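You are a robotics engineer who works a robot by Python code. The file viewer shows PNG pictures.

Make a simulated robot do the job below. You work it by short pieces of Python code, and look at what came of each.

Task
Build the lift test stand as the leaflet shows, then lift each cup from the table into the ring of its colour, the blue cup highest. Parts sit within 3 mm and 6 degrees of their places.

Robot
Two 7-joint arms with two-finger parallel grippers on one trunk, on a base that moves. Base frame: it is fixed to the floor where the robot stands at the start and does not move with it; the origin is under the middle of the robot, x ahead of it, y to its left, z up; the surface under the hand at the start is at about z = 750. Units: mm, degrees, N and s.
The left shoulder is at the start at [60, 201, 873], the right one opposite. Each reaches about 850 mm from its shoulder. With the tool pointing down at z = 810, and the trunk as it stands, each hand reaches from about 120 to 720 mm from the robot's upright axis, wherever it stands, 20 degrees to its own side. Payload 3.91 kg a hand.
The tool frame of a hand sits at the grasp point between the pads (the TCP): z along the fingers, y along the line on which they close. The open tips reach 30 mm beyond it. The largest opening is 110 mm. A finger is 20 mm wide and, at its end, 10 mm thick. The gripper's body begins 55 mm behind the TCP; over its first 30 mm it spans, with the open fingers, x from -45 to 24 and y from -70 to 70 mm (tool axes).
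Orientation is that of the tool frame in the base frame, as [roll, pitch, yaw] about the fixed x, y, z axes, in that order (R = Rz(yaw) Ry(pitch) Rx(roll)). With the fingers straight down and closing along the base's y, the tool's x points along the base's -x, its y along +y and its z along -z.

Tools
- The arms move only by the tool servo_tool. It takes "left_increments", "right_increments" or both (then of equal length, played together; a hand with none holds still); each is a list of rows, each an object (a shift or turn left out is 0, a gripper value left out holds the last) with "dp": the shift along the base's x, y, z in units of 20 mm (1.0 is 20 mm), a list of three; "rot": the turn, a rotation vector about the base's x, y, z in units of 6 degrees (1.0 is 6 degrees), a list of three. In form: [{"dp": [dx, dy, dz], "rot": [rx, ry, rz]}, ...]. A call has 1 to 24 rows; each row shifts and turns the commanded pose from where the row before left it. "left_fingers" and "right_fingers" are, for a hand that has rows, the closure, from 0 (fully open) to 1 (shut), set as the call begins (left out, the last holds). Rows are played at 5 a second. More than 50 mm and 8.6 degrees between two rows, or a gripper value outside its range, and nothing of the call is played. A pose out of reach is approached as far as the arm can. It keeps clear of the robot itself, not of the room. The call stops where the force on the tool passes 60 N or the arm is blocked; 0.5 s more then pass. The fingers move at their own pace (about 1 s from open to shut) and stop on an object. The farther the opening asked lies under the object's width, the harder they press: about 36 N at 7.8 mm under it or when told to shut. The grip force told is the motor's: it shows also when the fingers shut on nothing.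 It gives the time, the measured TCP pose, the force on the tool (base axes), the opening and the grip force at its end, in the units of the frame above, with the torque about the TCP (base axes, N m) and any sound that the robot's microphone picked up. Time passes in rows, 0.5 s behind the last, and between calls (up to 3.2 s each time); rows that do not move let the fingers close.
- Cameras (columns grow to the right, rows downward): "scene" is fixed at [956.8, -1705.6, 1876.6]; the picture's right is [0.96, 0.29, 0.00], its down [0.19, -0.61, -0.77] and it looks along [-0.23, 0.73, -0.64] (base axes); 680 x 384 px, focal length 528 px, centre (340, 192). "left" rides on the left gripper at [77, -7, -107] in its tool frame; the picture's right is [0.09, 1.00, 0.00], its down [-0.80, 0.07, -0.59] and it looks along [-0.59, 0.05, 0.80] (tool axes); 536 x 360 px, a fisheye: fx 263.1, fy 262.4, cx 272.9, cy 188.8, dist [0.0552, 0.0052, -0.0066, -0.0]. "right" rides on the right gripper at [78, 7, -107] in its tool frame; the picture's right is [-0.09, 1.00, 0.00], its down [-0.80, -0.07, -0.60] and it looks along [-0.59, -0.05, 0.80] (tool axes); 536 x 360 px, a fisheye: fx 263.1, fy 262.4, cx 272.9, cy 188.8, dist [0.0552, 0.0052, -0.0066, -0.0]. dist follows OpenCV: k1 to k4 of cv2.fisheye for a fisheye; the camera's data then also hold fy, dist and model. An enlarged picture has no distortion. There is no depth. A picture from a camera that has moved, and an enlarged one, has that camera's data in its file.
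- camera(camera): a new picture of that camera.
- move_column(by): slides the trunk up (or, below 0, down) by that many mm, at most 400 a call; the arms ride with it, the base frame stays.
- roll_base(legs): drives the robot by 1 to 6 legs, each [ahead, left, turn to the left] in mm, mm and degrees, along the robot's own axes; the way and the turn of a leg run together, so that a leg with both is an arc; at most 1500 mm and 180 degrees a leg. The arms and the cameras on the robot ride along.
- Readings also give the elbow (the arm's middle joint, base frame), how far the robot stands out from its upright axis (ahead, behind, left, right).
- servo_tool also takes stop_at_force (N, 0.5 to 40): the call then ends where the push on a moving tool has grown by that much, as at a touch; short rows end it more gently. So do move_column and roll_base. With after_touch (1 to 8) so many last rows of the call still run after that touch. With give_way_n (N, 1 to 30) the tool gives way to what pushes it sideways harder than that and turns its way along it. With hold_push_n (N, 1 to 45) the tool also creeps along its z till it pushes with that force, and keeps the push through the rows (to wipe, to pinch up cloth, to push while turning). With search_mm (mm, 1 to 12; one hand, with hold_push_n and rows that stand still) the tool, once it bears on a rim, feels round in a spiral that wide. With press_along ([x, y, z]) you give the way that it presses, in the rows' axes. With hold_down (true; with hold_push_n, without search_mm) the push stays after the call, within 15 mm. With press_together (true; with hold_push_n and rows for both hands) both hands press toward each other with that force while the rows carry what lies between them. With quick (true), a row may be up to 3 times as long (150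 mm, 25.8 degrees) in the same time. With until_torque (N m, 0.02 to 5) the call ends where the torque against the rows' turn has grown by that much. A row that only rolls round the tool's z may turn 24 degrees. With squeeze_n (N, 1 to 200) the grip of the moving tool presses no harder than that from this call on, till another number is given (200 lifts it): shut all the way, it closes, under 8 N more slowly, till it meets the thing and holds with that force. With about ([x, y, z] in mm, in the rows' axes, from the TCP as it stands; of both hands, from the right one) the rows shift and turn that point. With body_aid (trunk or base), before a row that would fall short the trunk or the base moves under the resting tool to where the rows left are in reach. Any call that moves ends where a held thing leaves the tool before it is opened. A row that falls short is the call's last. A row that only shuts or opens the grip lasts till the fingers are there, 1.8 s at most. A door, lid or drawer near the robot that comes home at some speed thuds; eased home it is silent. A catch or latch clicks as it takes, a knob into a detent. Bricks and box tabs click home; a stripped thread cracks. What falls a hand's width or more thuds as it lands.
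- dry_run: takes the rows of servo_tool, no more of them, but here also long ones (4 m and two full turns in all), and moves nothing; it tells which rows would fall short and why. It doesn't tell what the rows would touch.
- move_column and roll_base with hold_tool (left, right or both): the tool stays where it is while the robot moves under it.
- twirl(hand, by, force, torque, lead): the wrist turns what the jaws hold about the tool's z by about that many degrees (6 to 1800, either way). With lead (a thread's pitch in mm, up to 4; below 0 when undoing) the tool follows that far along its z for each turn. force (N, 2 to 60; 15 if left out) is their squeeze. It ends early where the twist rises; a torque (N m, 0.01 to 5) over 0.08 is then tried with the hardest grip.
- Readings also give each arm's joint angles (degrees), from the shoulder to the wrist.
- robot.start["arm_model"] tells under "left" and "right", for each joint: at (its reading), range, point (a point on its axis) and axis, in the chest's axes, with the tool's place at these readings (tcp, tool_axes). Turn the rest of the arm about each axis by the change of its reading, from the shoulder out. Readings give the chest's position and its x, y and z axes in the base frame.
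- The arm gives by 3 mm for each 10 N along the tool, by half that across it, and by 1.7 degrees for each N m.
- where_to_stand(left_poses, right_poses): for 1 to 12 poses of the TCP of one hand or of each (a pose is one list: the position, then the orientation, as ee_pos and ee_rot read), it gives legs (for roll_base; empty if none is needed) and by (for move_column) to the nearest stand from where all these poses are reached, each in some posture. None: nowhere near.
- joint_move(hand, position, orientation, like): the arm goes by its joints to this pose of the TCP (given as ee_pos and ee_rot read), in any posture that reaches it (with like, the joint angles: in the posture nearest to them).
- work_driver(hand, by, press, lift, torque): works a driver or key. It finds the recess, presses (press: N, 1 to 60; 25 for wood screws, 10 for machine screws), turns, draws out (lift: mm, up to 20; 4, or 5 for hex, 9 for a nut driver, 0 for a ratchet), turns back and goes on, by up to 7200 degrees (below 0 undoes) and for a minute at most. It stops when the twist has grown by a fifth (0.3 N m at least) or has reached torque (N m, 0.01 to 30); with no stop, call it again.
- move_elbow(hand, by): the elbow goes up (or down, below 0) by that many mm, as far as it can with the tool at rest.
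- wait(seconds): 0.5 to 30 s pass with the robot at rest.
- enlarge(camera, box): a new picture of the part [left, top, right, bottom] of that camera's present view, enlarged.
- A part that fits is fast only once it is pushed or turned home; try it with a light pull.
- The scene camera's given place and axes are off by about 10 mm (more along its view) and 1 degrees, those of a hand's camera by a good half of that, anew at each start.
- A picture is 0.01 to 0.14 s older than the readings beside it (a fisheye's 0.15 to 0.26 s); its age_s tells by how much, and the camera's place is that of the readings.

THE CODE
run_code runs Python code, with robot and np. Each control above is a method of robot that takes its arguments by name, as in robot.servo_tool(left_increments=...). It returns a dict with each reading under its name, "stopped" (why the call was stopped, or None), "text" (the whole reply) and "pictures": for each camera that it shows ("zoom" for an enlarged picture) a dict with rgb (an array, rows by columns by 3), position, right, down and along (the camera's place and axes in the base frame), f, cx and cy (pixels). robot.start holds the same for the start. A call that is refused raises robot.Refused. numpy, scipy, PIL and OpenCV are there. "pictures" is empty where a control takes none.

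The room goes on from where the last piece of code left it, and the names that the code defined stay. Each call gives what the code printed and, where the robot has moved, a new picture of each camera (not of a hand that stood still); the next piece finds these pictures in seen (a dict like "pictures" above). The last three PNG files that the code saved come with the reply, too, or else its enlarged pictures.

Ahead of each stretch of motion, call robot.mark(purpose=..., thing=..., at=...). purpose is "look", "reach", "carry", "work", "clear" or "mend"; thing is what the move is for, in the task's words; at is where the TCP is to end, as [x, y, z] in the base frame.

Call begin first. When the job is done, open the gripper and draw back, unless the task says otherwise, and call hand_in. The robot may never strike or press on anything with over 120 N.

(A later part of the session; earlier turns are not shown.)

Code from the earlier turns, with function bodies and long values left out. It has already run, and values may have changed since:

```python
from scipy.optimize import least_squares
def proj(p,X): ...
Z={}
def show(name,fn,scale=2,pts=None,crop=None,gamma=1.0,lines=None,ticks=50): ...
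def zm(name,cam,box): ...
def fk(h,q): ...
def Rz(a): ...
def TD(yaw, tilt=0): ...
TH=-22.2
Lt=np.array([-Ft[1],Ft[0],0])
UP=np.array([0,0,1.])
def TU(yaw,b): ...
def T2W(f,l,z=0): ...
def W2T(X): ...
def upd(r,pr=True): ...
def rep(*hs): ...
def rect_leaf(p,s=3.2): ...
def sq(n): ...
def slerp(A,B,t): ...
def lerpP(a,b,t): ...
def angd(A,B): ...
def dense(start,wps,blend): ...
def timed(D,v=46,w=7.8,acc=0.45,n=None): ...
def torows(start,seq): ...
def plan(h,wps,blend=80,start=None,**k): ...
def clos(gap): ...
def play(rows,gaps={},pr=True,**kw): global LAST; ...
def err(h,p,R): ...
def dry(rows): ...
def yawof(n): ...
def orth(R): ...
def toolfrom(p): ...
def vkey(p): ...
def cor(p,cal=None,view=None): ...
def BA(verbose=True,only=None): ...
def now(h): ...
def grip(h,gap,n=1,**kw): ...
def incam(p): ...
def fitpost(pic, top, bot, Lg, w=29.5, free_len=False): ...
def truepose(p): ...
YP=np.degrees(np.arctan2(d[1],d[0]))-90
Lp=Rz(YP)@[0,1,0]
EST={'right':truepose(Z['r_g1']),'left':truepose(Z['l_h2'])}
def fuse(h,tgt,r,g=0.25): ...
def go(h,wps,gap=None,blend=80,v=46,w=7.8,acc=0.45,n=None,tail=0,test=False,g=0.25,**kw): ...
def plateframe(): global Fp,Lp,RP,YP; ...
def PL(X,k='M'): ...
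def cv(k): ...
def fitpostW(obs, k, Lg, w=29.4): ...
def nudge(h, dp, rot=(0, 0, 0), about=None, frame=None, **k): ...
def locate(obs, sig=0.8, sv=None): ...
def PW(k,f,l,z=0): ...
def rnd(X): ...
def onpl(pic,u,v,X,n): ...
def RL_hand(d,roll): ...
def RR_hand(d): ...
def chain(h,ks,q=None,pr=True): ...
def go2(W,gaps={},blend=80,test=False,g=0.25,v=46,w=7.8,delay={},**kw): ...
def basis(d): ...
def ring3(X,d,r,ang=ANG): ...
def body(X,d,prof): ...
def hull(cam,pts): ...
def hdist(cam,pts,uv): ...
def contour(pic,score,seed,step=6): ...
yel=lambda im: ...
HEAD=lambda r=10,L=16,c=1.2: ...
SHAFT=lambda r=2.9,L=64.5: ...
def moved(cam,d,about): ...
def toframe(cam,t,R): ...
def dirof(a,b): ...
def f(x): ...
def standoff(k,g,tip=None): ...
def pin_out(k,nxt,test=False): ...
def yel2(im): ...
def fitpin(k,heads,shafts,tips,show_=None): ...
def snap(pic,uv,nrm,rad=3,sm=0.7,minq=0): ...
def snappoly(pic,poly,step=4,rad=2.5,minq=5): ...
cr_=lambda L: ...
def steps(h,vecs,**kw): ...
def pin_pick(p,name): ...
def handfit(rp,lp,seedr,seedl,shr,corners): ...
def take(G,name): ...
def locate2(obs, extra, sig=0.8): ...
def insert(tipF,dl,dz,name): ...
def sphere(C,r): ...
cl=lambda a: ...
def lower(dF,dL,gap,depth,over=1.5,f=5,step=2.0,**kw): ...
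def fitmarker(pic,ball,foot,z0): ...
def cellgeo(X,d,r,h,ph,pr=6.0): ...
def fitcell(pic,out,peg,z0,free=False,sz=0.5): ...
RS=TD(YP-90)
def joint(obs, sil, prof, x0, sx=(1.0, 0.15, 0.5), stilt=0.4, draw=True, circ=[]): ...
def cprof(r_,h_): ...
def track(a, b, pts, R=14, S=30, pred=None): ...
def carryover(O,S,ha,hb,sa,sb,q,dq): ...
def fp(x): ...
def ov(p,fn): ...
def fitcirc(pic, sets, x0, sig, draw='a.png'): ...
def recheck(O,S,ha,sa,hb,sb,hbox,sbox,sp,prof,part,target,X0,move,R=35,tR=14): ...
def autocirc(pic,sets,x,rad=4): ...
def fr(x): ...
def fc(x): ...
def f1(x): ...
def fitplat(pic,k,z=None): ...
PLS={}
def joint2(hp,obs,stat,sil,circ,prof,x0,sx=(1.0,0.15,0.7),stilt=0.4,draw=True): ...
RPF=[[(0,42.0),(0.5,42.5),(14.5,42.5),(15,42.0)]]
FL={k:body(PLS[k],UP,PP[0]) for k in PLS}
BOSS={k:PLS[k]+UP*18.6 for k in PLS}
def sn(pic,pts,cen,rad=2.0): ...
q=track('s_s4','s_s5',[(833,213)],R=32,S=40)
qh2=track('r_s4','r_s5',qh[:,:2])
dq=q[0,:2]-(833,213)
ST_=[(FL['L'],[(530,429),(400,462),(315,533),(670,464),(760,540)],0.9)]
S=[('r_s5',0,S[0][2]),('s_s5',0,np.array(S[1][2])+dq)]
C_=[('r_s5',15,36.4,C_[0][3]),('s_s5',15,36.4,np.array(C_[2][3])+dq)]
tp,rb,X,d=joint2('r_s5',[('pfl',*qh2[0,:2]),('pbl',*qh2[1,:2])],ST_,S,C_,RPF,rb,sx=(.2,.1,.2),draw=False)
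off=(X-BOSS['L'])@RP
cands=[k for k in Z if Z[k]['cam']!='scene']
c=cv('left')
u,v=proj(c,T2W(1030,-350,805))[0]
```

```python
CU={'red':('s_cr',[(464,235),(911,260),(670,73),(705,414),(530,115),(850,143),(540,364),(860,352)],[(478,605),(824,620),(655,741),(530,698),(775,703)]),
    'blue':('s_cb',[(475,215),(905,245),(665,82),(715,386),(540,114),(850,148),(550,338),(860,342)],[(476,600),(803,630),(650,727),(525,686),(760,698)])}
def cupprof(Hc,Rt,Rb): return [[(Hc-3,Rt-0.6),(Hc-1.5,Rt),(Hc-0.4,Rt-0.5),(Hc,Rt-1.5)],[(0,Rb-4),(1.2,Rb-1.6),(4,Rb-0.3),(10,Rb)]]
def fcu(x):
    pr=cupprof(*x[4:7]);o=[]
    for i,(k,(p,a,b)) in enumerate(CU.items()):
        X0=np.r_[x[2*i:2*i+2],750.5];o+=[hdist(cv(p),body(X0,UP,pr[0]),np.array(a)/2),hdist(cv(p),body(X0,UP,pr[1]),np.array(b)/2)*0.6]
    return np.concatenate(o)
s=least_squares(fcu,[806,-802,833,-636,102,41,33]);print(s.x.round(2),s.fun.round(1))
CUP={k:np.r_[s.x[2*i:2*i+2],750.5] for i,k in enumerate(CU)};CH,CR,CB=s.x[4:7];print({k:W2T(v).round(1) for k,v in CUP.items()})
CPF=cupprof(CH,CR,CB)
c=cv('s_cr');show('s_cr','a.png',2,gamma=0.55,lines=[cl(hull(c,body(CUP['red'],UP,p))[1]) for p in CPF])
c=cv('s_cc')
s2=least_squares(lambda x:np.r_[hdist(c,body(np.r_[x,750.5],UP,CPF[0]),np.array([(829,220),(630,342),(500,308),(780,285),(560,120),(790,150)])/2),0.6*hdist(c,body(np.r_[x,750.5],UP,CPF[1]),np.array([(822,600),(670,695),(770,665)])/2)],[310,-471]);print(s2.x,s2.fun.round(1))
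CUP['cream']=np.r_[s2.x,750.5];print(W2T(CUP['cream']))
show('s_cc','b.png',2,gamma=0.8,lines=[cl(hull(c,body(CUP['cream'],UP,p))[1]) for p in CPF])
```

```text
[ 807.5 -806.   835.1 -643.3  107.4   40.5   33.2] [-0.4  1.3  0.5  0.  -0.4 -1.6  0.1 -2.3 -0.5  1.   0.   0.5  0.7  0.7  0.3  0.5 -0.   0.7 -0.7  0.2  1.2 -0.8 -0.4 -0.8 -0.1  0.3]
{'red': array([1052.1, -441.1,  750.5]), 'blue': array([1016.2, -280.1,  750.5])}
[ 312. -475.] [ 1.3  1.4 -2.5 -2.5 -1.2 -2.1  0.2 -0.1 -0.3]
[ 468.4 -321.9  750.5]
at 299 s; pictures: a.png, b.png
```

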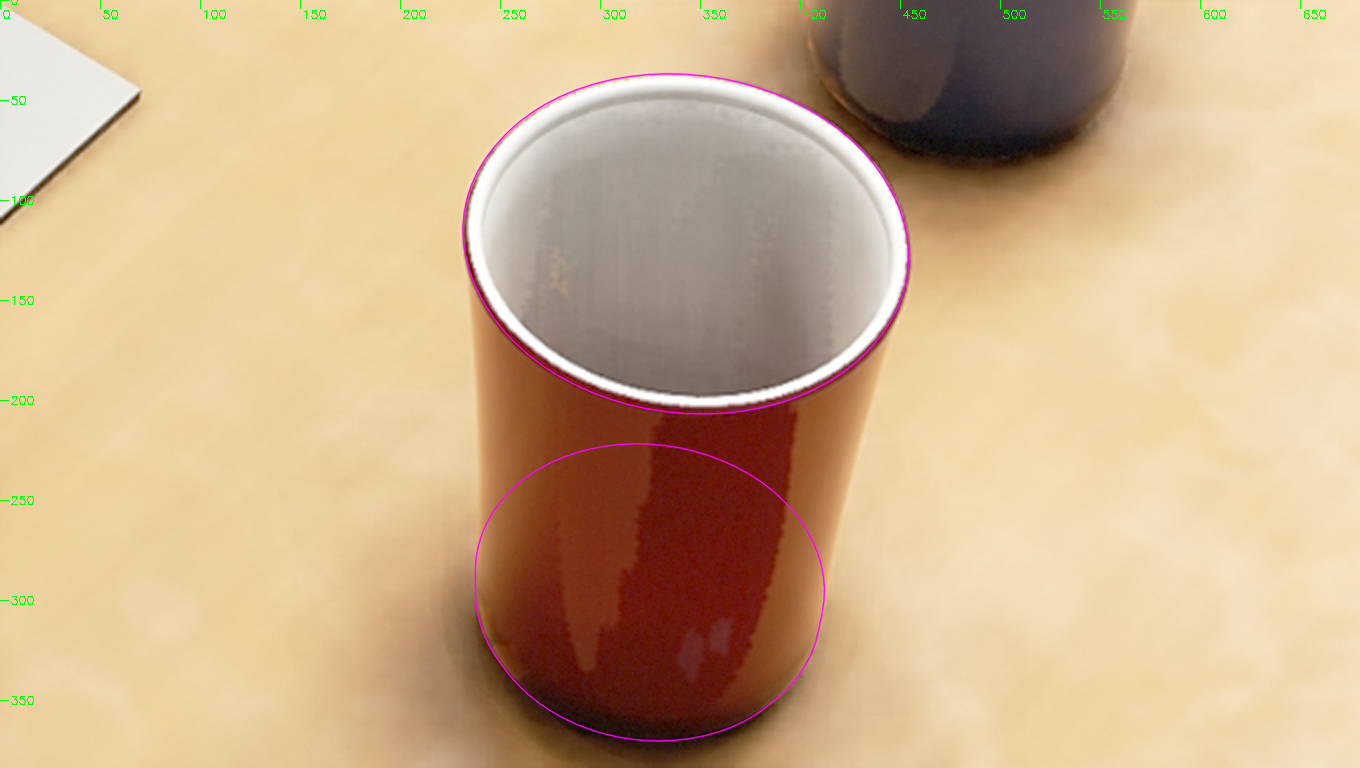

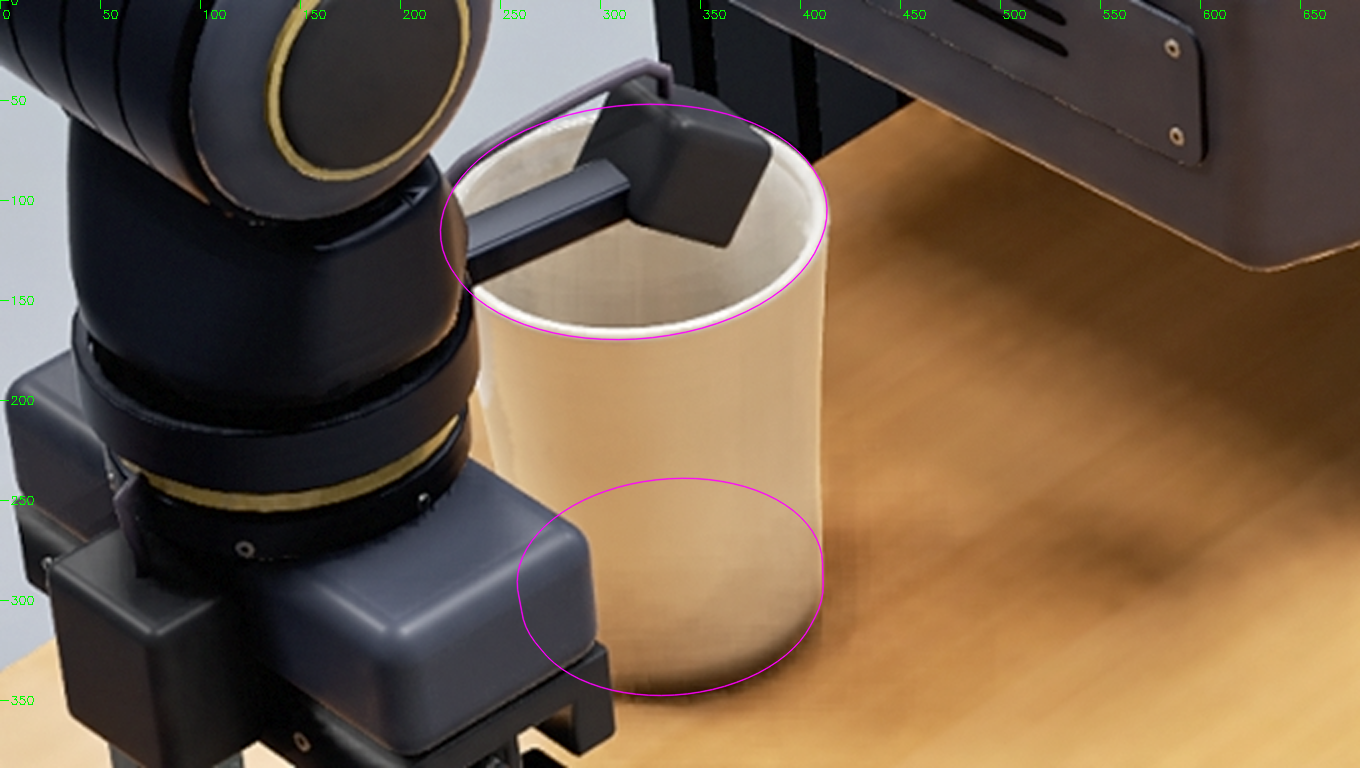

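```python
EST['right']=(tp[0]+Lp*0.6-UP*0.5,lerpP(tp,(tp[0],RS),0.6)[1])
t,R=EST['right'];RCu=TD(TH-72)
CH=106
gC=CUP['red']+UP*CH+np.array([-0.3,1.5,0])
w=[(t+UP*60,R,35),(T2W(730,-320,950),TD(TH-86),90),(T2W(930,-285,960),TD(TH-78),100),(gC+UP*100,RCu,55),(gC+UP*12,RCu)]
rows,seq=plan('right',w,80,start=EST['right'],v=46,w=7.8,acc=0.4,n=None)
print(len(rows),[W2T(s_[0]).round().tolist() for s_ in seq])
go('right',w,test=True,acc=0.4)
BS={k:PLS[k]+UP*18.3 for k in PLS}
print('red');chain('right',[('v1',*w[1][:2]),('v2',*w[2][:2]),('grasp',gC,RCu),('lift',gC+UP*140,RCu),('v',T2W(920,-290,1020),TD(TH-78)),('v',T2W(730,-330,1060),TD(TH-86)),('v',T2W(620,-590,1085),RS),('over',BS['R']+UP*185,RS),('set',BS['R']+UP*106,RS)])
print('cream')
for tilt in (-38,-45):
    Rg=TD(TH-90,tilt);gc=CUP['cream']+UP*98
    chain('right',[('over',BS['R']+UP*180,RS),('v',T2W(520,-600,1040),TD(TH-90,tilt/2)),('pre',gc-Rg[:,2]*90,Rg),('grasp',gc,Rg),('lift',gc+UP*135-Lt*30,TD(TH-110,tilt)),('v',T2W(540,-450,1000),TD(TH-150,tilt)),('over',BS['L']+UP*140,TD(YP-185,tilt)),('set',BS['L']+UP*98,TD(YP-185,tilt))],q=np.array([53,43,-52,67,37,64,-8.]))
```

```text
19 [[612.0, -530.0, 895.0], [612.0, -529.0, 921.0], [626.0, -505.0, 947.0], [647.0, -467.0, 948.0], [669.0, -428.0, 948.0], [691.0, -390.0, 949.0], [718.0, -355.0, 950.0], [753.0, -328.0, 951.0], [794.0, -310.0, 953.0], [837.0, -301.0, 955.0], [881.0, -300.0, 957.0], [924.0, -310.0, 958.0], [962.0, -333.0, 959.0], [992.0, -364.0, 958.0], [1019.0, -399.0, 957.0], [1044.0, -430.0, 941.0], [1051.0, -440.0, 903.0], [1051.0, -440.0, 877.0], [1051.0, -440.0, 868.0]]
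19 rows: every row is in reach
red
   right v1     err   0.0 margin  17 [-44.  21. -73. 135.   3.  29.  58.] elbow [ 595. -249. 1427.] wrist [ 730. -320. 1155.]
   right v2     err   0.0 margin  55 [-27.  42. -48.  97.  14.  48.  58.] elbow [ 711. -206. 1373.] wrist [ 930. -285. 1165.]
   right grasp  err   0.0 margin  50 [  9.  65. -35.  52.  15.  60.  43.] elbow [ 814. -310. 1218.] wrist [1051. -440. 1062.]
   right lift   err   0.0 margin  40 [  5.  53. -34.  49.   9.  75.  46.] elbow [ 781. -309. 1284.] wrist [1051. -440. 1202.]
   right v      err   0.0 margin  56 [-27.  31. -43.  96.   1.  56.  67.] elbow [ 667. -241. 1400.] wrist [ 920. -290. 1225.]
   right v      err   0.0 margin  26 [-34. -13. -41. 126. -31.  65.  95.] elbow [ 451. -372. 1397.] wrist [ 730. -330. 1265.]
   right v      err   0.0 margin  44 [-25. -16. -78.  97. -29.  71.  44.] elbow [ 426. -368. 1393.] wrist [ 620. -590. 1290.]
   right over   err   0.0 margin  22 [ -67.  -41. -101.   55.  -54.   93.   37.] elbow [ 427. -499. 1273.] wrist [ 600. -758. 1287.]
   right set    err   0.0 margin  31 [ -66.  -48. -102.   62.  -59.   84.   41.] elbow [ 410. -512. 1238.] wrist [ 600. -758. 1208.]
cream
   right over   err   0.0 margin  34 [ 56.  30. -45.  56.  22.  81.   2.] elbow [ 608. -450. 1329.] wrist [ 600. -758. 1282.]
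   right v      err   0.0 margin  35 [ 53.  15. -45.  88.  11.  80.  -8.] elbow [ 565. -397. 1384.] wrist [ 520. -667. 1234.]
   right pre    err   0.0 margin  24 [ 57.  22. -49. 128.  14.  56. -25.] elbow [ 580. -424. 1361.] wrist [ 468. -504. 1081.]
   right grasp  err   0.0 margin  17 [ 64.  38. -42. 135.  34.  39. -44.] elbow [ 605. -485. 1288.] wrist [ 468. -448. 1010.]
   right lift   err   0.0 margin  21 [ 48.   3. -65. 131.   8.  67. -10.] elbow [ 522. -347. 1415.] wrist [ 425. -471. 1145.]
   right v      err   0.0 margin  29 [ 52.   4. -59. 123.  35.  72.  18.] elbow [ 527. -353. 1412.] wrist [ 431. -513. 1161.]
   right over   err   0.0 margin  26 [ 44.   1. -53. 126.  59.  50.  47.] elbow [ 516. -340. 1417.] wrist [ 487. -511. 1158.]
   right set    err   0.0 margin  25 [ 50.  12. -50. 127.  72.  54.  33.] elbow [ 558. -385. 1392.] wrist [ 487. -511. 1116.]
   right over   err   0.0 margin  34 [ 56.  30. -45.  56.  22.  81.   2.] elbow [ 608. -450. 1329.] wrist [ 600. -758. 1282.]
   right v      err   0.0 margin  31 [ 56.  17. -44.  86.  12.  84.  -9.] elbow [ 569. -408. 1376.] wrist [ 520. -679. 1229.]
   right pre    err   0.0 margin  30 [ 60.  28. -46. 122.  15.  63. -26.] elbow [ 592. -452. 1333.] wrist [ 468. -531. 1057.]
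   right grasp  err   0.0 margin  21 [ 64.  42. -42. 131.  30.  47. -40.] elbow [ 613. -495. 1269.] wrist [ 468. -467.  993.]
   right lift   err   0.0 margin  24 [ 57.  12. -60. 128.  13.  74. -17.] elbow [ 550. -386. 1393.] wrist [ 419. -488. 1128.]
   right v      err   0.0 margin  31 [ 64.  10. -51. 121.  40.  80.  11.] elbow [ 538. -384. 1396.] wrist [ 414. -522. 1145.]
   right over   err   0.0 margin  26 [ 54.   6. -49. 126.  68.  59.  36.] elbow [ 531. -360. 1408.] wrist [ 469. -509. 1141.]
   right set    err   0.0 margin  25 [ 60.  16. -45. 127.  78.  62.  25.] elbow [ 558. -405. 1380.] wrist [ 469. -509. 1099.]
at 299 s; pictures: scene
```

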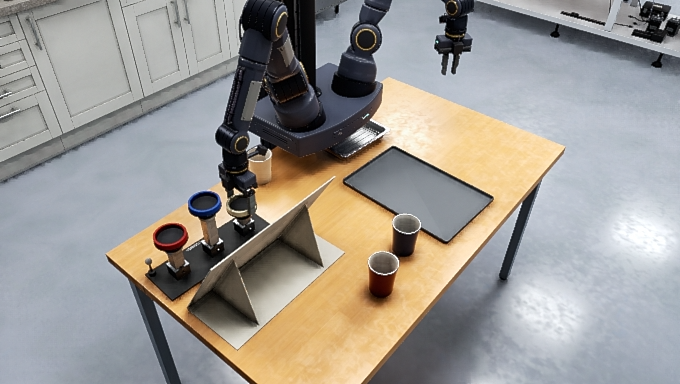

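```python
t,R=EST['right'];TL=-40
Rg=TD(TH-92,TL);gc=CUP['cream']+UP*(CH-3)+np.array([-0.5,1.0,0])
w=[(t+UP*65,R,35),(T2W(520,-440,975),TD(TH-92,-22),60),(gc-Rg[:,2]*85,Rg,40),(gc-Rg[:,2]*14,Rg)]
rows,seq=plan('right',w,80,start=EST['right'],v=40,w=7,acc=0.4,n=None)
print(len(rows),[W2T(s_[0]).round().tolist() for s_ in seq])
chain('right',[(str(i),q[0],q[1]) for i,q in enumerate(seq)])
go('right',w,test=True,v=40,w=7,acc=0.4) if False else dry({'right':rows})
Rp=TD(YP-188,TL)
w2=w[:-1]+[(gc,Rg,1),(gc+UP*50-Lt*10,Rg,30),(T2W(495,-395,985),TD(TH-125,TL),60),(BS['L']+UP*(CH-3+38),Rp,20),(BS['L']+UP*(CH-3),Rp)]
rows2,seq2=plan('right',w2,80,start=EST['right'],v=40,w=7,acc=0.4,n=None);dry({'right':rows2})
```

```text
12 [[612.0, -530.0, 894.0], [612.0, -530.0, 915.0], [604.0, -522.0, 947.0], [579.0, -498.0, 960.0], [552.0, -471.0, 966.0], [527.0, -445.0, 966.0], [504.0, -420.0, 956.0], [483.0, -396.0, 937.0], [470.0, -371.0, 912.0], [467.0, -348.0, 886.0], [467.0, -335.0, 870.0], [467.0, -330.0, 864.0]]
   right 0      err   0.0 margin  32 [ 31.  21. -48. 120.  22.  28.   1.] elbow [ 616. -386. 1376.] wrist [ 612. -531. 1099.]
   right 1      err   0.0 margin  32 [ 27.  17. -51. 120.  16.  31.   7.] elbow [ 602. -372. 1389.] wrist [ 612. -531. 1120.]
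   right 2      err   0.0 margin  32 [ 22.  10. -55. 120.   6.  37.  15.] elbow [ 566. -353. 1407.] wrist [ 604. -530. 1152.]
   right 3      err   0.0 margin  31 [ 25.   5. -54. 121.   2.  44.  14.] elbow [ 536. -346. 1414.] wrist [ 578. -526. 1163.]
   right 4      err   0.0 margin  29 [ 30.   2. -53. 123.   2.  50.   9.] elbow [ 521. -341. 1417.] wrist [ 551. -522. 1165.]
   right 5      err   0.0 margin  28 [ 36.   3. -53. 124.   4.  55.   2.] elbow [ 524. -344. 1416.] wrist [ 524. -519. 1157.]
   right 6      err   0.0 margin  26 [ 43.   8. -54. 126.   8.  58.  -8.] elbow [ 544. -362. 1406.] wrist [ 500. -515. 1138.]
   right 7      err   0.0 margin  25 [ 50.  16. -53. 127.  13.  59. -19.] elbow [ 572. -398. 1382.] wrist [ 479. -511. 1106.]
   right 8      err   0.0 margin  24 [ 56.  25. -51. 128.  18.  56. -28.] elbow [ 591. -434. 1350.] wrist [ 465. -500. 1072.]
   right 9      err   0.0 margin  21 [ 59.  31. -50. 131.  24.  51. -35.] elbow [ 603. -460. 1321.] wrist [ 462. -480. 1043.]
   right 10     err   0.0 margin  19 [ 60.  36. -49. 133.  30.  47. -40.] elbow [ 611. -473. 1301.] wrist [ 462. -466. 1027.]
   right 11     err   0.0 margin  19 [ 60.  38. -49. 133.  33.  47. -43.] elbow [ 617. -478. 1292.] wrist [ 463. -462. 1021.]
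12 rows: every row is in reach
28 rows: every row is in reach
at 299 s; pictures: scene
```

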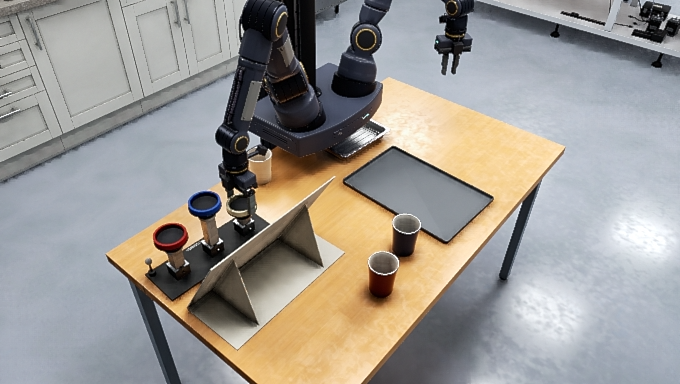

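```python
import inspect
print(EST['right'])
print('gc',gc,'Rg',Rg)
print(w)
print(CUP, BS, CH, CPF)
zm('s0','scene',[135,120,305,275])
```

```text
(array([ 366.4, -721.6,  887. ]), array([[ 0.4,  0.9,  0. ],
       [ 0.9, -0.4,  0. ],
       [ 0. , -0. , -1. ]]))
gc [ 311.5 -474.   853.5] Rg [[ 0.3  0.9  0.3]
 [ 0.7 -0.4  0.6]
 [ 0.6  0.  -0.8]]
[(array([ 366.4, -721.6,  952. ]), array([[ 0.4,  0.9,  0. ],
       [ 0.9, -0.4,  0. ],
       [ 0. , -0. , -1. ]]), 35), (array([ 315.2, -603.9,  975. ]), array([[ 0.4,  0.9,  0.2],
       [ 0.8, -0.4,  0.3],
       [ 0.4,  0. , -0.9]]), 60), (array([ 289.1, -523.9,  918.6]), array([[ 0.3,  0.9,  0.3],
       [ 0.7, -0.4,  0.6],
       [ 0.6,  0. , -0.8]]), 40), (array([ 307.8, -482.2,  864.2]), array([[ 0.3,  0.9,  0.3],
       [ 0.7, -0.4,  0.6],
       [ 0.6,  0. , -0.8]]))]
{'red': array([ 807.5, -806. ,  750.5]), 'blue': array([ 835.1, -643.3,  750.5]), 'cream': array([ 312. , -475. ,  750.5])} {'R': array([ 268.8, -928.7,  896.5]), 'M': array([ 317.6, -825.5,  936.5]), 'L': array([ 366.9, -721.1,  856.5])} 106 [[(np.float64(104.42372693783352), np.float64(39.91639075206948)), (np.float64(105.92372693783352), np.float64(40.51639075206948)), (np.float64(107.02372693783352), np.float64(40.01639075206948)), (np.float64(107.42372693783352), np.float64(39.01639075206948))], [(0, np.float64(29.18811570464132)), (1.2, np.float64(31.588115704641318)), (4, np.float64(32.88811570464132)), (10, np.float64(33.18811570464132))]]
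at 299 s; pictures: 529_zoom.png
```

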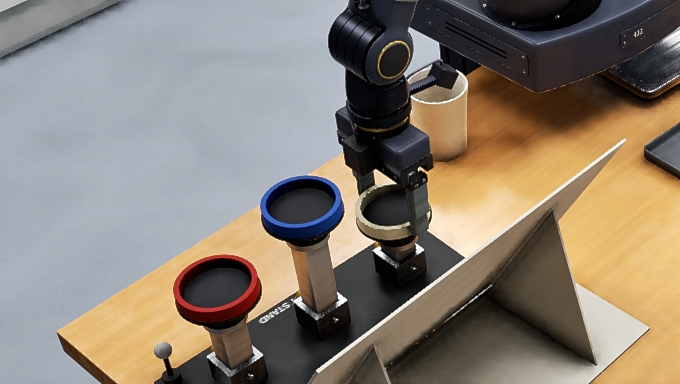

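```python
t,R=EST['right']
robot.mark(purpose='clear',thing='cream ring',at=(t+UP*65).round(1).tolist())
grip('right',102)
robot.mark(purpose='reach',thing='cream cup',at=gc.round(1).tolist())
W_=w
r=go('right',W_,gap=104,v=40,w=7,acc=0.4,g=0)
print(r['text'])
zm('s1','scene',[135,120,305,275])
```

```text
t 299.4 stopped None
   ["right joints allow a turn about the tool's z of: [210.0, -250.0]"]
right pos [366.9, -719.3, 886.1] rot [-179.8, 0.2, 65.0] F [-0.1, 0.3, 0.7] M [-0.01, 0.03, -0.01] gap 101.6 grip 0.0 q [32.0, 21.7, -46.9, 121.1, 24.0, 25.7, -0.7]
base [408.2, -188.3, -21.6] chest [407.8, -190.7, 1100.7]
t 302.3 stopped None
   ["right joints allow a turn about the tool's z of: [260.0, -180.0]"]
right pos [305.9, -480.4, 864.1] rot [179.8, -39.5, 65.3] F [0.5, 0.1, 1.6] M [-0.01, 0.0, 0.0] gap 103.8 grip 0.1 q [61.5, 36.6, -48.4, 134.1, 32.4, 45.4, -43.8]
base [408.2, -188.3, -21.6] chest [407.5, -190.6, 1100.7]
  err [-1.9  1.8 -0.1] [-0.52, 0.07, -0.63]
time_s: 302.3
left_ee_pos: [842.0, -62.2, 1060.9]
left_ee_rot: [-180.0, 0.0, 119.9]
left_force: [0.7, -0.3, 0.0]
left_moment: [-0.04, 0.01, -0.02]
left_finger_gap: 23.9
left_grasp_force: 0.0
left_joint angles: [34.6, 4.8, 33.2, 115.7, -25.7, 62.2, -27.4]
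left_elbow: [605.4, 87.6, 1410.9]
right_ee_pos: [305.9, -480.4, 864.1]
right_ee_rot: [179.8, -39.5, 65.3]
right_force: [0.5, 0.1, 1.6]
right_moment: [-0.01, 0.0, 0.0]
right_finger_gap: 103.8
right_grasp_force: 0.1
right_joint angles: [61.5, 36.6, -48.4, 134.1, 32.4, 45.4, -43.8]
right_elbow: [382.7, -676.5, 1295.9]
right joints allow a turn about the tool's z of: [260.0, -180.0]
trunk travel left (down, up): [-545.0, 45.0]
robot x, y, heading: [408.2, -188.3, -21.6]
stands out: [409.0, 287.0, 398.0, 527.0]
chest position: [407.5, -190.6, 1100.7]
chest axes: [[0.9298, -0.3682, -0.0007], [0.3682, 0.9298, 0.0004], [0.0005, -0.0007, 1.0]]
at 302 s; pictures: scene, right, 532_zoom.png
```

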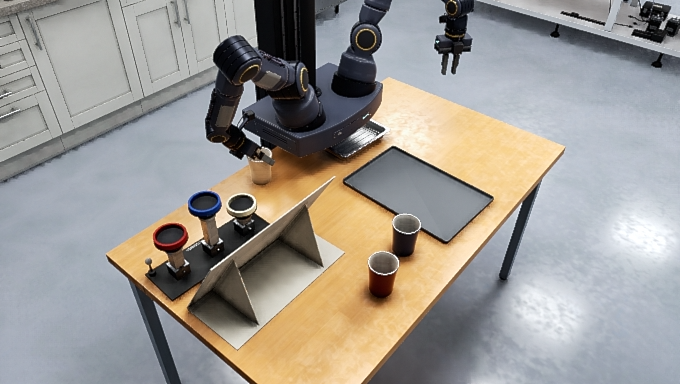

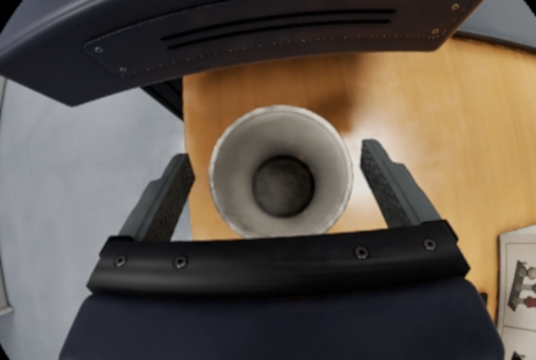

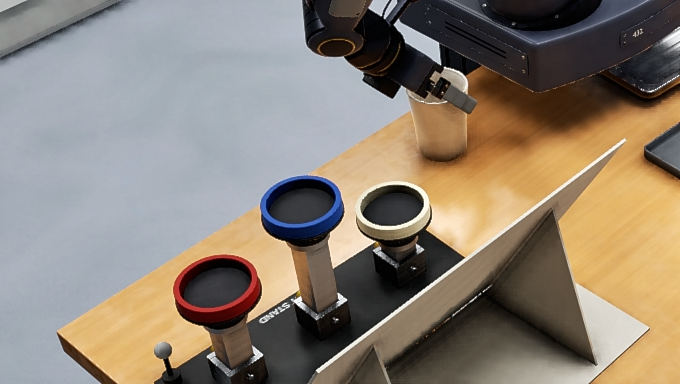

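```python
sn_=zm('h1','right',[178,90,388,260])
show('h1','a.png',2,gamma=1.0)
zm('s2','scene',[232,135,292,190])
show('s2','b.png',2)
```

```text
at 302 s; pictures: a.png, b.png
```

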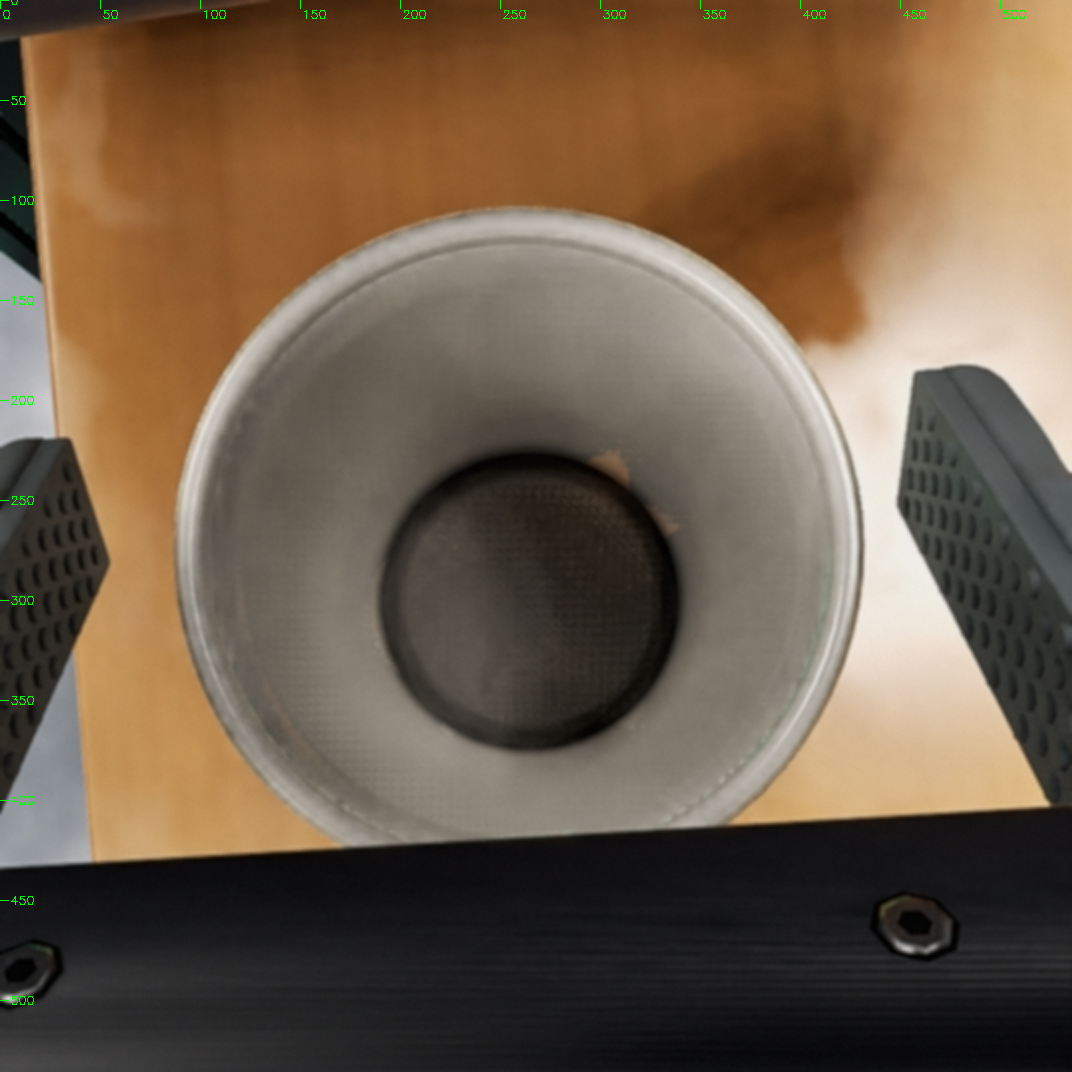

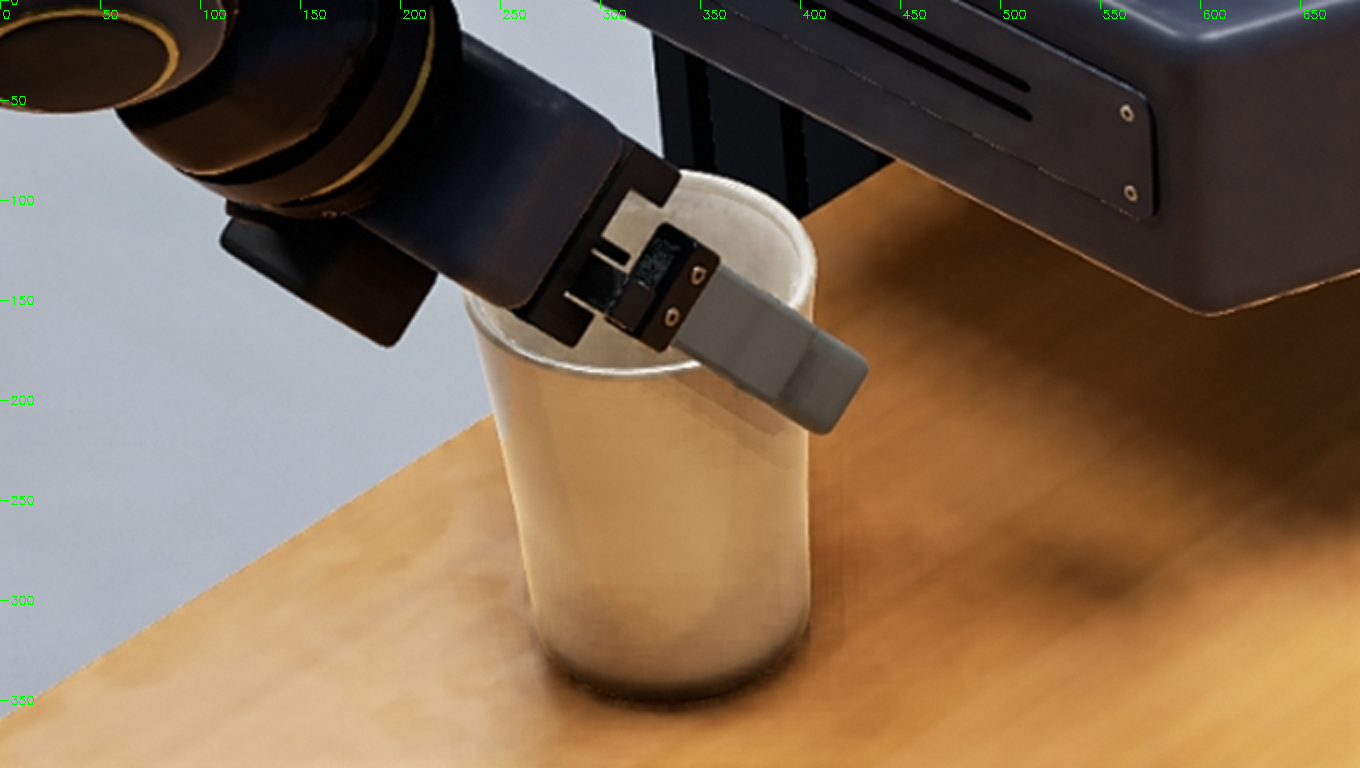

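```python
rimh=[(176,560),(186,470),(222,378),(280,302),(360,245),(450,213),(520,206),(600,215),(690,252),(770,318),(830,410),(860,500),(862,580),(840,680),(790,765),(740,815),(325,836),(260,775),(205,685),(182,620)]
rimh=sn('h1',rimh,(520,545),2.5)
bot=[(381,600),(400,525),(455,468),(530,451),(610,474),(660,525),(680,600),(660,678),(605,730),(530,750),(455,728),(400,675)]
bot=sn('h1',bot,(530,600),2.0)
sil=[(466,305),(490,390),(512,510),(535,630),(560,673),(610,696),(670,701),(730,690),(780,664),(808,615),(810,500),(811,380),(817,270),(805,225),(760,190),(700,171)]
sil=sn('s2',sil,(650,440),1.5)
ch=cv('h1');cs=cv('s2')
def cupb(X,H,Rt,Rb,d=UP): 
    pr=cupprof(H,Rt,Rb);return body(X,d,pr[0]+pr[1]),body(X,d,pr[0])
def f(x):
    X=np.r_[x[:2],750.5];B,Bt=cupb(X,x[2],x[3],x[4]);Xs=X+np.r_[x[7:9],x[9]];B2,_=cupb(Xs,x[2],x[3],x[4])
    return np.r_[hdist(ch,Bt,rimh/2)/.7,hdist(ch,ring3(X+UP*x[5],UP,x[6]),bot/2)/1.5,hdist(cs,B2,sil/2)/.8,(x[5]-7)/3,x[7:10]/[1.5,1.5,1]]
s=least_squares(f,[312,-475,106,40.5,33,6,28,0,0,0],loss='soft_l1');x=s.x;print(x.round(2).tolist());print(s.fun.round(1).tolist())
X=np.r_[x[:2],750.5];B,Bt=cupb(X,*x[2:5]);B2,_=cupb(X+x[7:10],*x[2:5])
show('h1','a.png',2,lines=[cl(hull(ch,Bt)[1]),cl(proj(ch,ring3(X+UP*x[5],UP,x[6])))]);show('s2','b.png',2,lines=[cl(hull(cs,B2)[1])])
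t0,R0=toolfrom(Z['h1']);print('tool',t0.round(1).tolist(),'rim centre in tool',(R0.T@(X+UP*x[2]-t0)).round(2).tolist(),'axis in tool',(R0.T@UP).round(3).tolist());print(np.round(EST['right'][0],1).tolist(), (EST['right'][1].T@UP).round(3).tolist())
xc=x.copy()
```

```text
[310.57, -474.96, 107.35, 40.35, 33.1, 4.59, 29.88, 1.55, -0.28, -0.4]
[-3.2, 0.3, 0.5, 0.1, -0.1, 0.4, 0.3, 0.1, 0.4, 0.1, -4.7, -0.2, -0.0, -0.2, 0.4, 0.7, 0.3, -3.4, 0.2, -0.2, -0.3, 0.2, 0.6, -1.0, -1.1, -0.9, -0.1, 0.0, 0.2, 0.8, 0.5, 0.7, 0.7, -4.2, -0.5, 0.8, 2.0, -0.4, 0.1, -1.4, 1.6, -0.0, -1.6, -0.6, 1.8, 2.6, -0.2, -0.4, -0.8, 1.0, -0.2, -0.4]
tool [304.8, -480.9, 864.8] rim centre in tool [1.53, 2.73, 10.34] axis in tool [0.637, 0.002, -0.771]
[307.8, -482.2, 864.2] [0.643, 0.0, -0.766]
at 302 s; pictures: a.png, b.png
```

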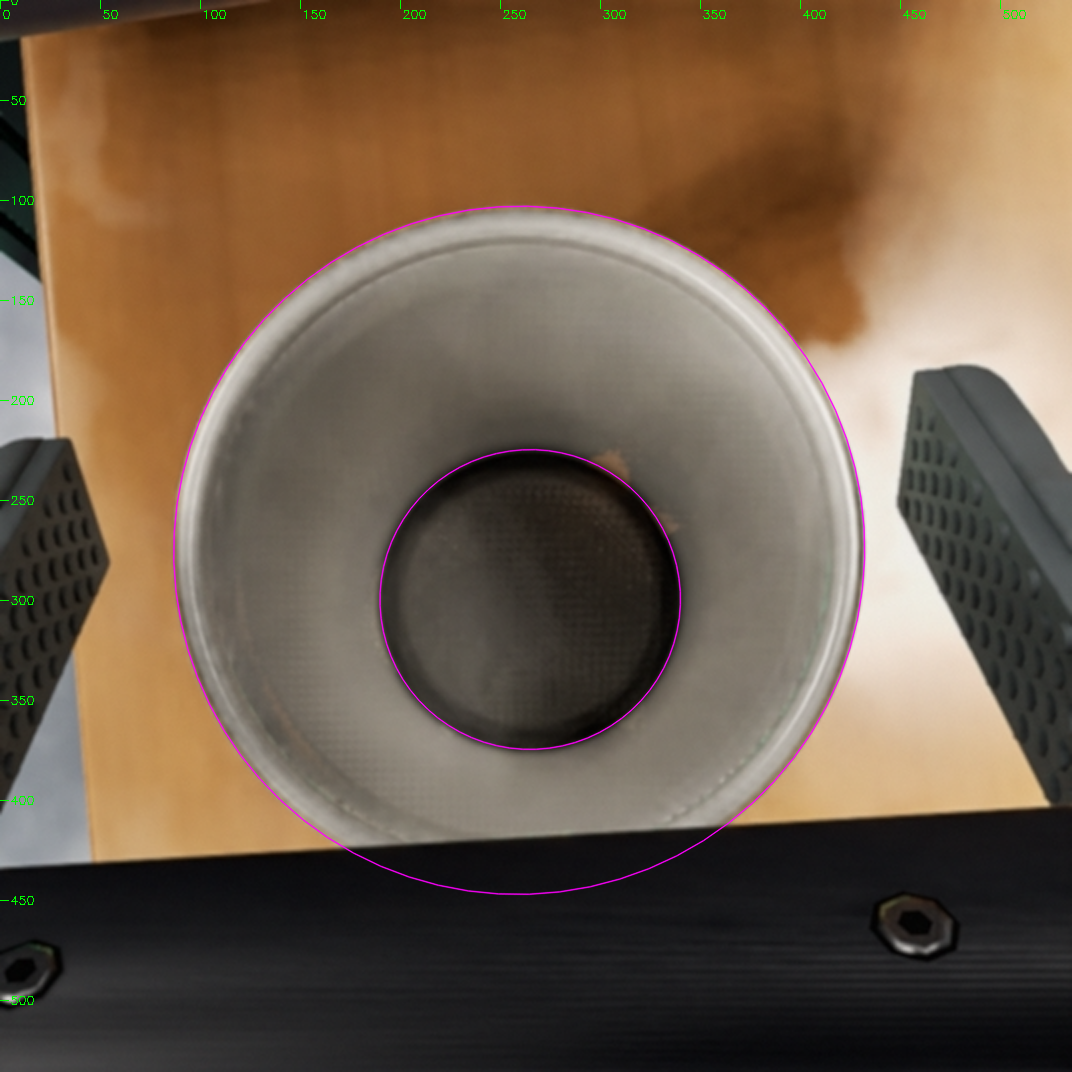

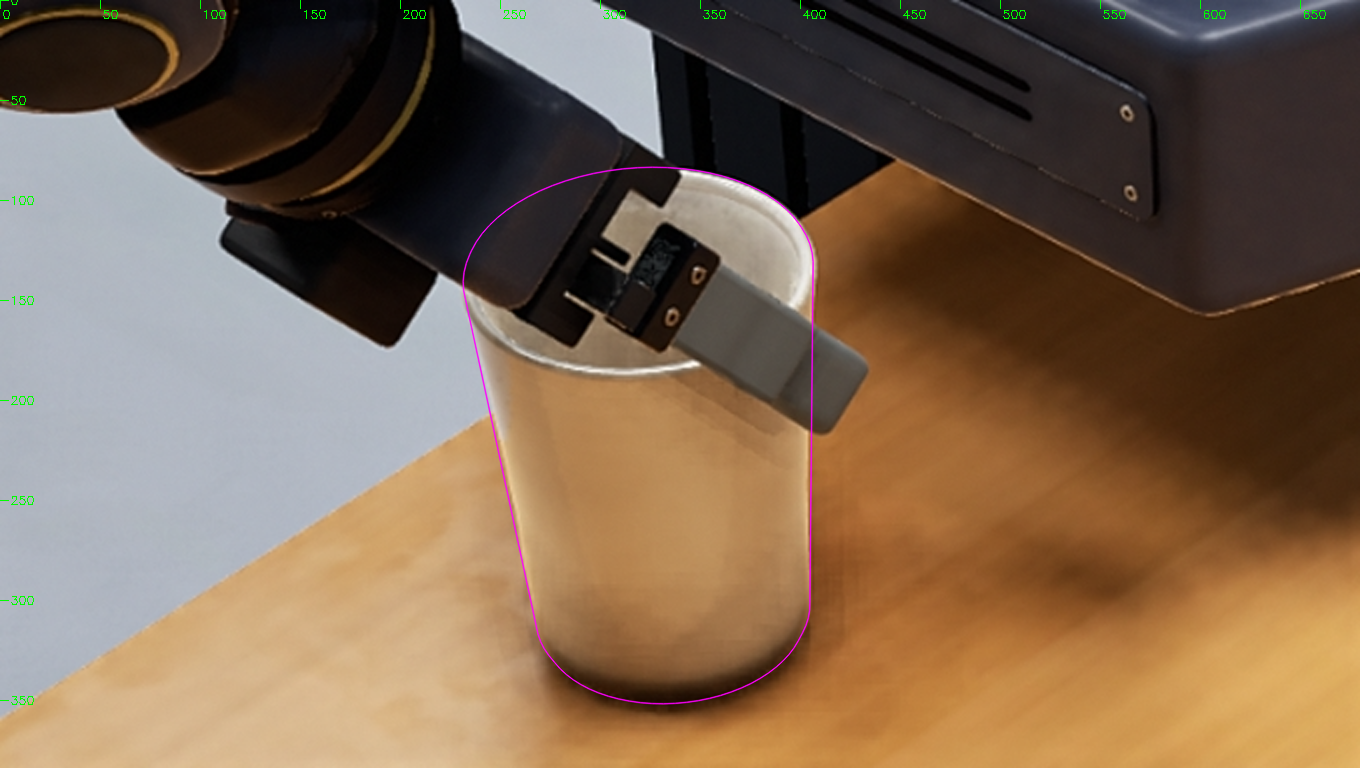

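```python
CH=107.3
CUP['cream']=np.r_[xc[:2],750.5]
gc=CUP['cream']+UP*(CH-3)
print(gc.round(1).tolist(),((gc-EST['right'][0])@Rg).round(2).tolist())
robot.mark(purpose='reach',thing='cream cup',at=gc.round(1).tolist())
r=go('right',[(gc,Rg)],n=3,g=0,stop_at_force=6)
zm('h2','right',[168,80,398,260])
show('h2','a.png',2)
```

```text
[310.6, -475.0, 854.8] [-0.13, -0.49, 12.2]
t 303.3 stopped None
   ["right joints allow a turn about the tool's z of: [50.0, -60.0]"]
right pos [309.1, -474.8, 854.7] rot [179.9, -39.4, 65.4] F [1.2, 0.3, -0.1] M [0.04, 0.01, 0.0] gap 103.8 grip 0.1 q [63.5, 38.5, -45.8, 134.8, 34.9, 42.8, -45.7]
base [408.3, -188.3, -21.6] chest [407.5, -190.7, 1100.7]
  err [-1.5  0.2 -0.1] [-0.58, 0.18, -0.46]
at 303 s; pictures: scene, right, a.png
```

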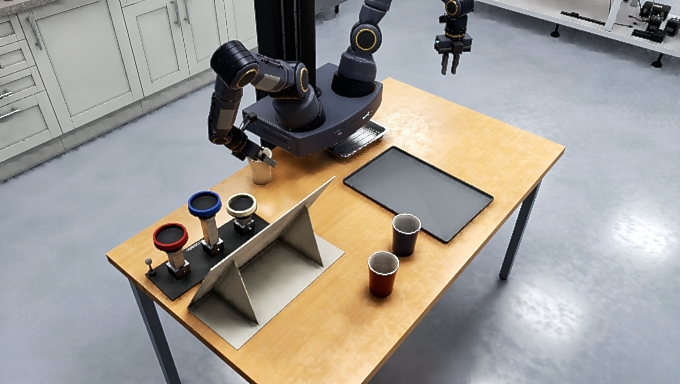

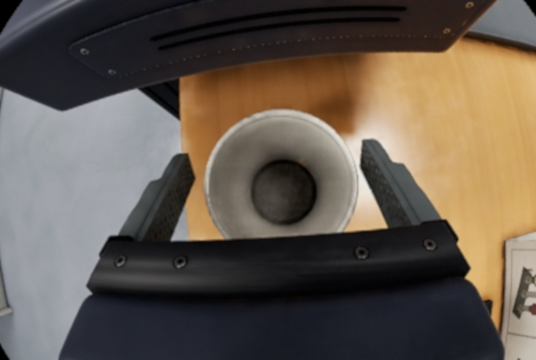

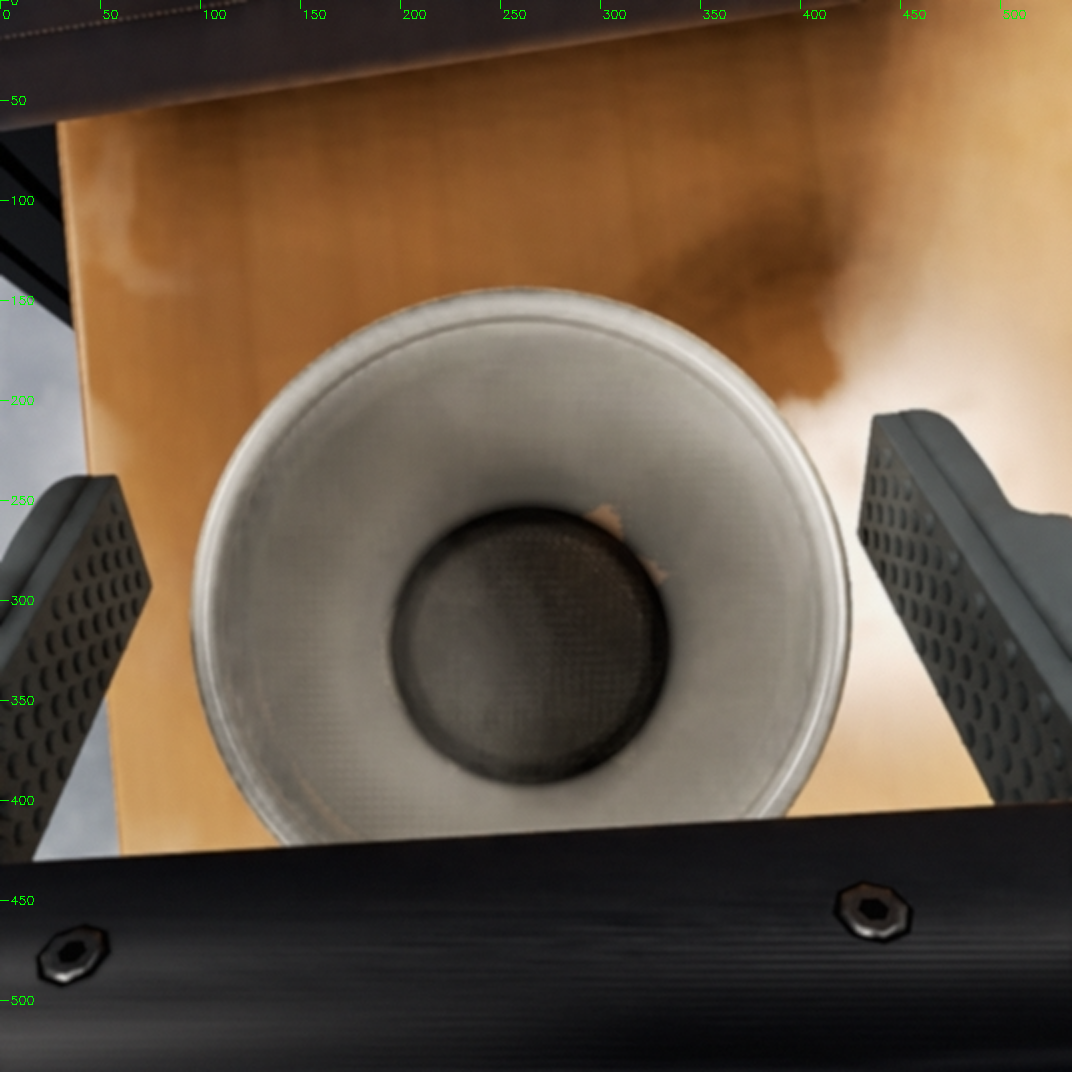

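```python
def cupin(pic,rim,bot,cen=None,x0=None,up=None,draw='a.png',Rt=40.4,free=False):
    ci=incam(Z[pic]);t0,R0=toolfrom(Z[pic]);u=R0.T@UP if up is None else up
    a=np.cross([0,1,0],u);a/=np.linalg.norm(a)
    def geo(x):
        d=u+np.radians(x[3])*a+np.radians(x[4])*np.array([0,1,0]);d/=np.linalg.norm(d);X=x[:3]-d*CH
        return X,d,cupb(X,CH,x[5],33.1,d)[1],ring3(X+d*4.6,d,x[6])
    def f(x):
        X,d,Bt,Bb=geo(x);return np.r_[hdist(ci,Bt,np.array(rim)/2)/.7,hdist(ci,Bb,np.array(bot)/2)/1.2,x[3:5]/(5 if free else 0.3),(x[5]-Rt)/0.1,(x[6]-29.9)/0.3]
    s=least_squares(f,np.r_[x0 if x0 is not None else [0,0,0],0,0,Rt,29.9],loss='soft_l1');X,d,Bt,Bb=geo(s.x)
    print('rim centre in tool',s.x.round(2).tolist(),'base',X.round(2).tolist(),'axis',d.round(4).tolist());print(s.fun.round(1).tolist())
    if draw: show(pic,draw,2,lines=[cl(hull(ci,Bt)[1]),cl(proj(ci,Bb))])
    return s.x[:3],X,d
rim2=[(192,610),(203,520),(240,440),(300,375),(380,320),(450,295),(520,287),(600,296),(690,331),(765,395),(820,470),(848,560),(850,640),(830,730),(790,810),(275,838),(228,768),(200,690)]
bot2=[(391,645),(410,577),(460,524),(530,506),(600,524),(650,573),(670,645),(652,715),(600,767),(530,786),(460,767),(410,715)]
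bot2=sn('h2',bot2,(530,645),1.5)
c2=cupin('h2',rim2,bot2)
```

```text
rim centre in tool [2.56, 2.89, -0.11, -0.15, 0.06, 40.4, 29.85] base [-66.04, 2.62, 82.4] axis [0.6393, 0.0025, -0.769]
[-0.7, 2.0, 1.8, -1.2, -0.7, 0.0, -0.0, 0.0, 1.1, -0.9, 1.2, 0.5, -1.0, -1.2, 0.6, 0.6, -0.2, -0.6, 0.5, -0.4, -0.1, 0.1, -0.2, -0.2, 0.3, -0.1, -0.4, 0.3, 0.4, -0.4, -0.5, 0.2, 0.0, -0.2]
at 303 s; pictures: a.png
```

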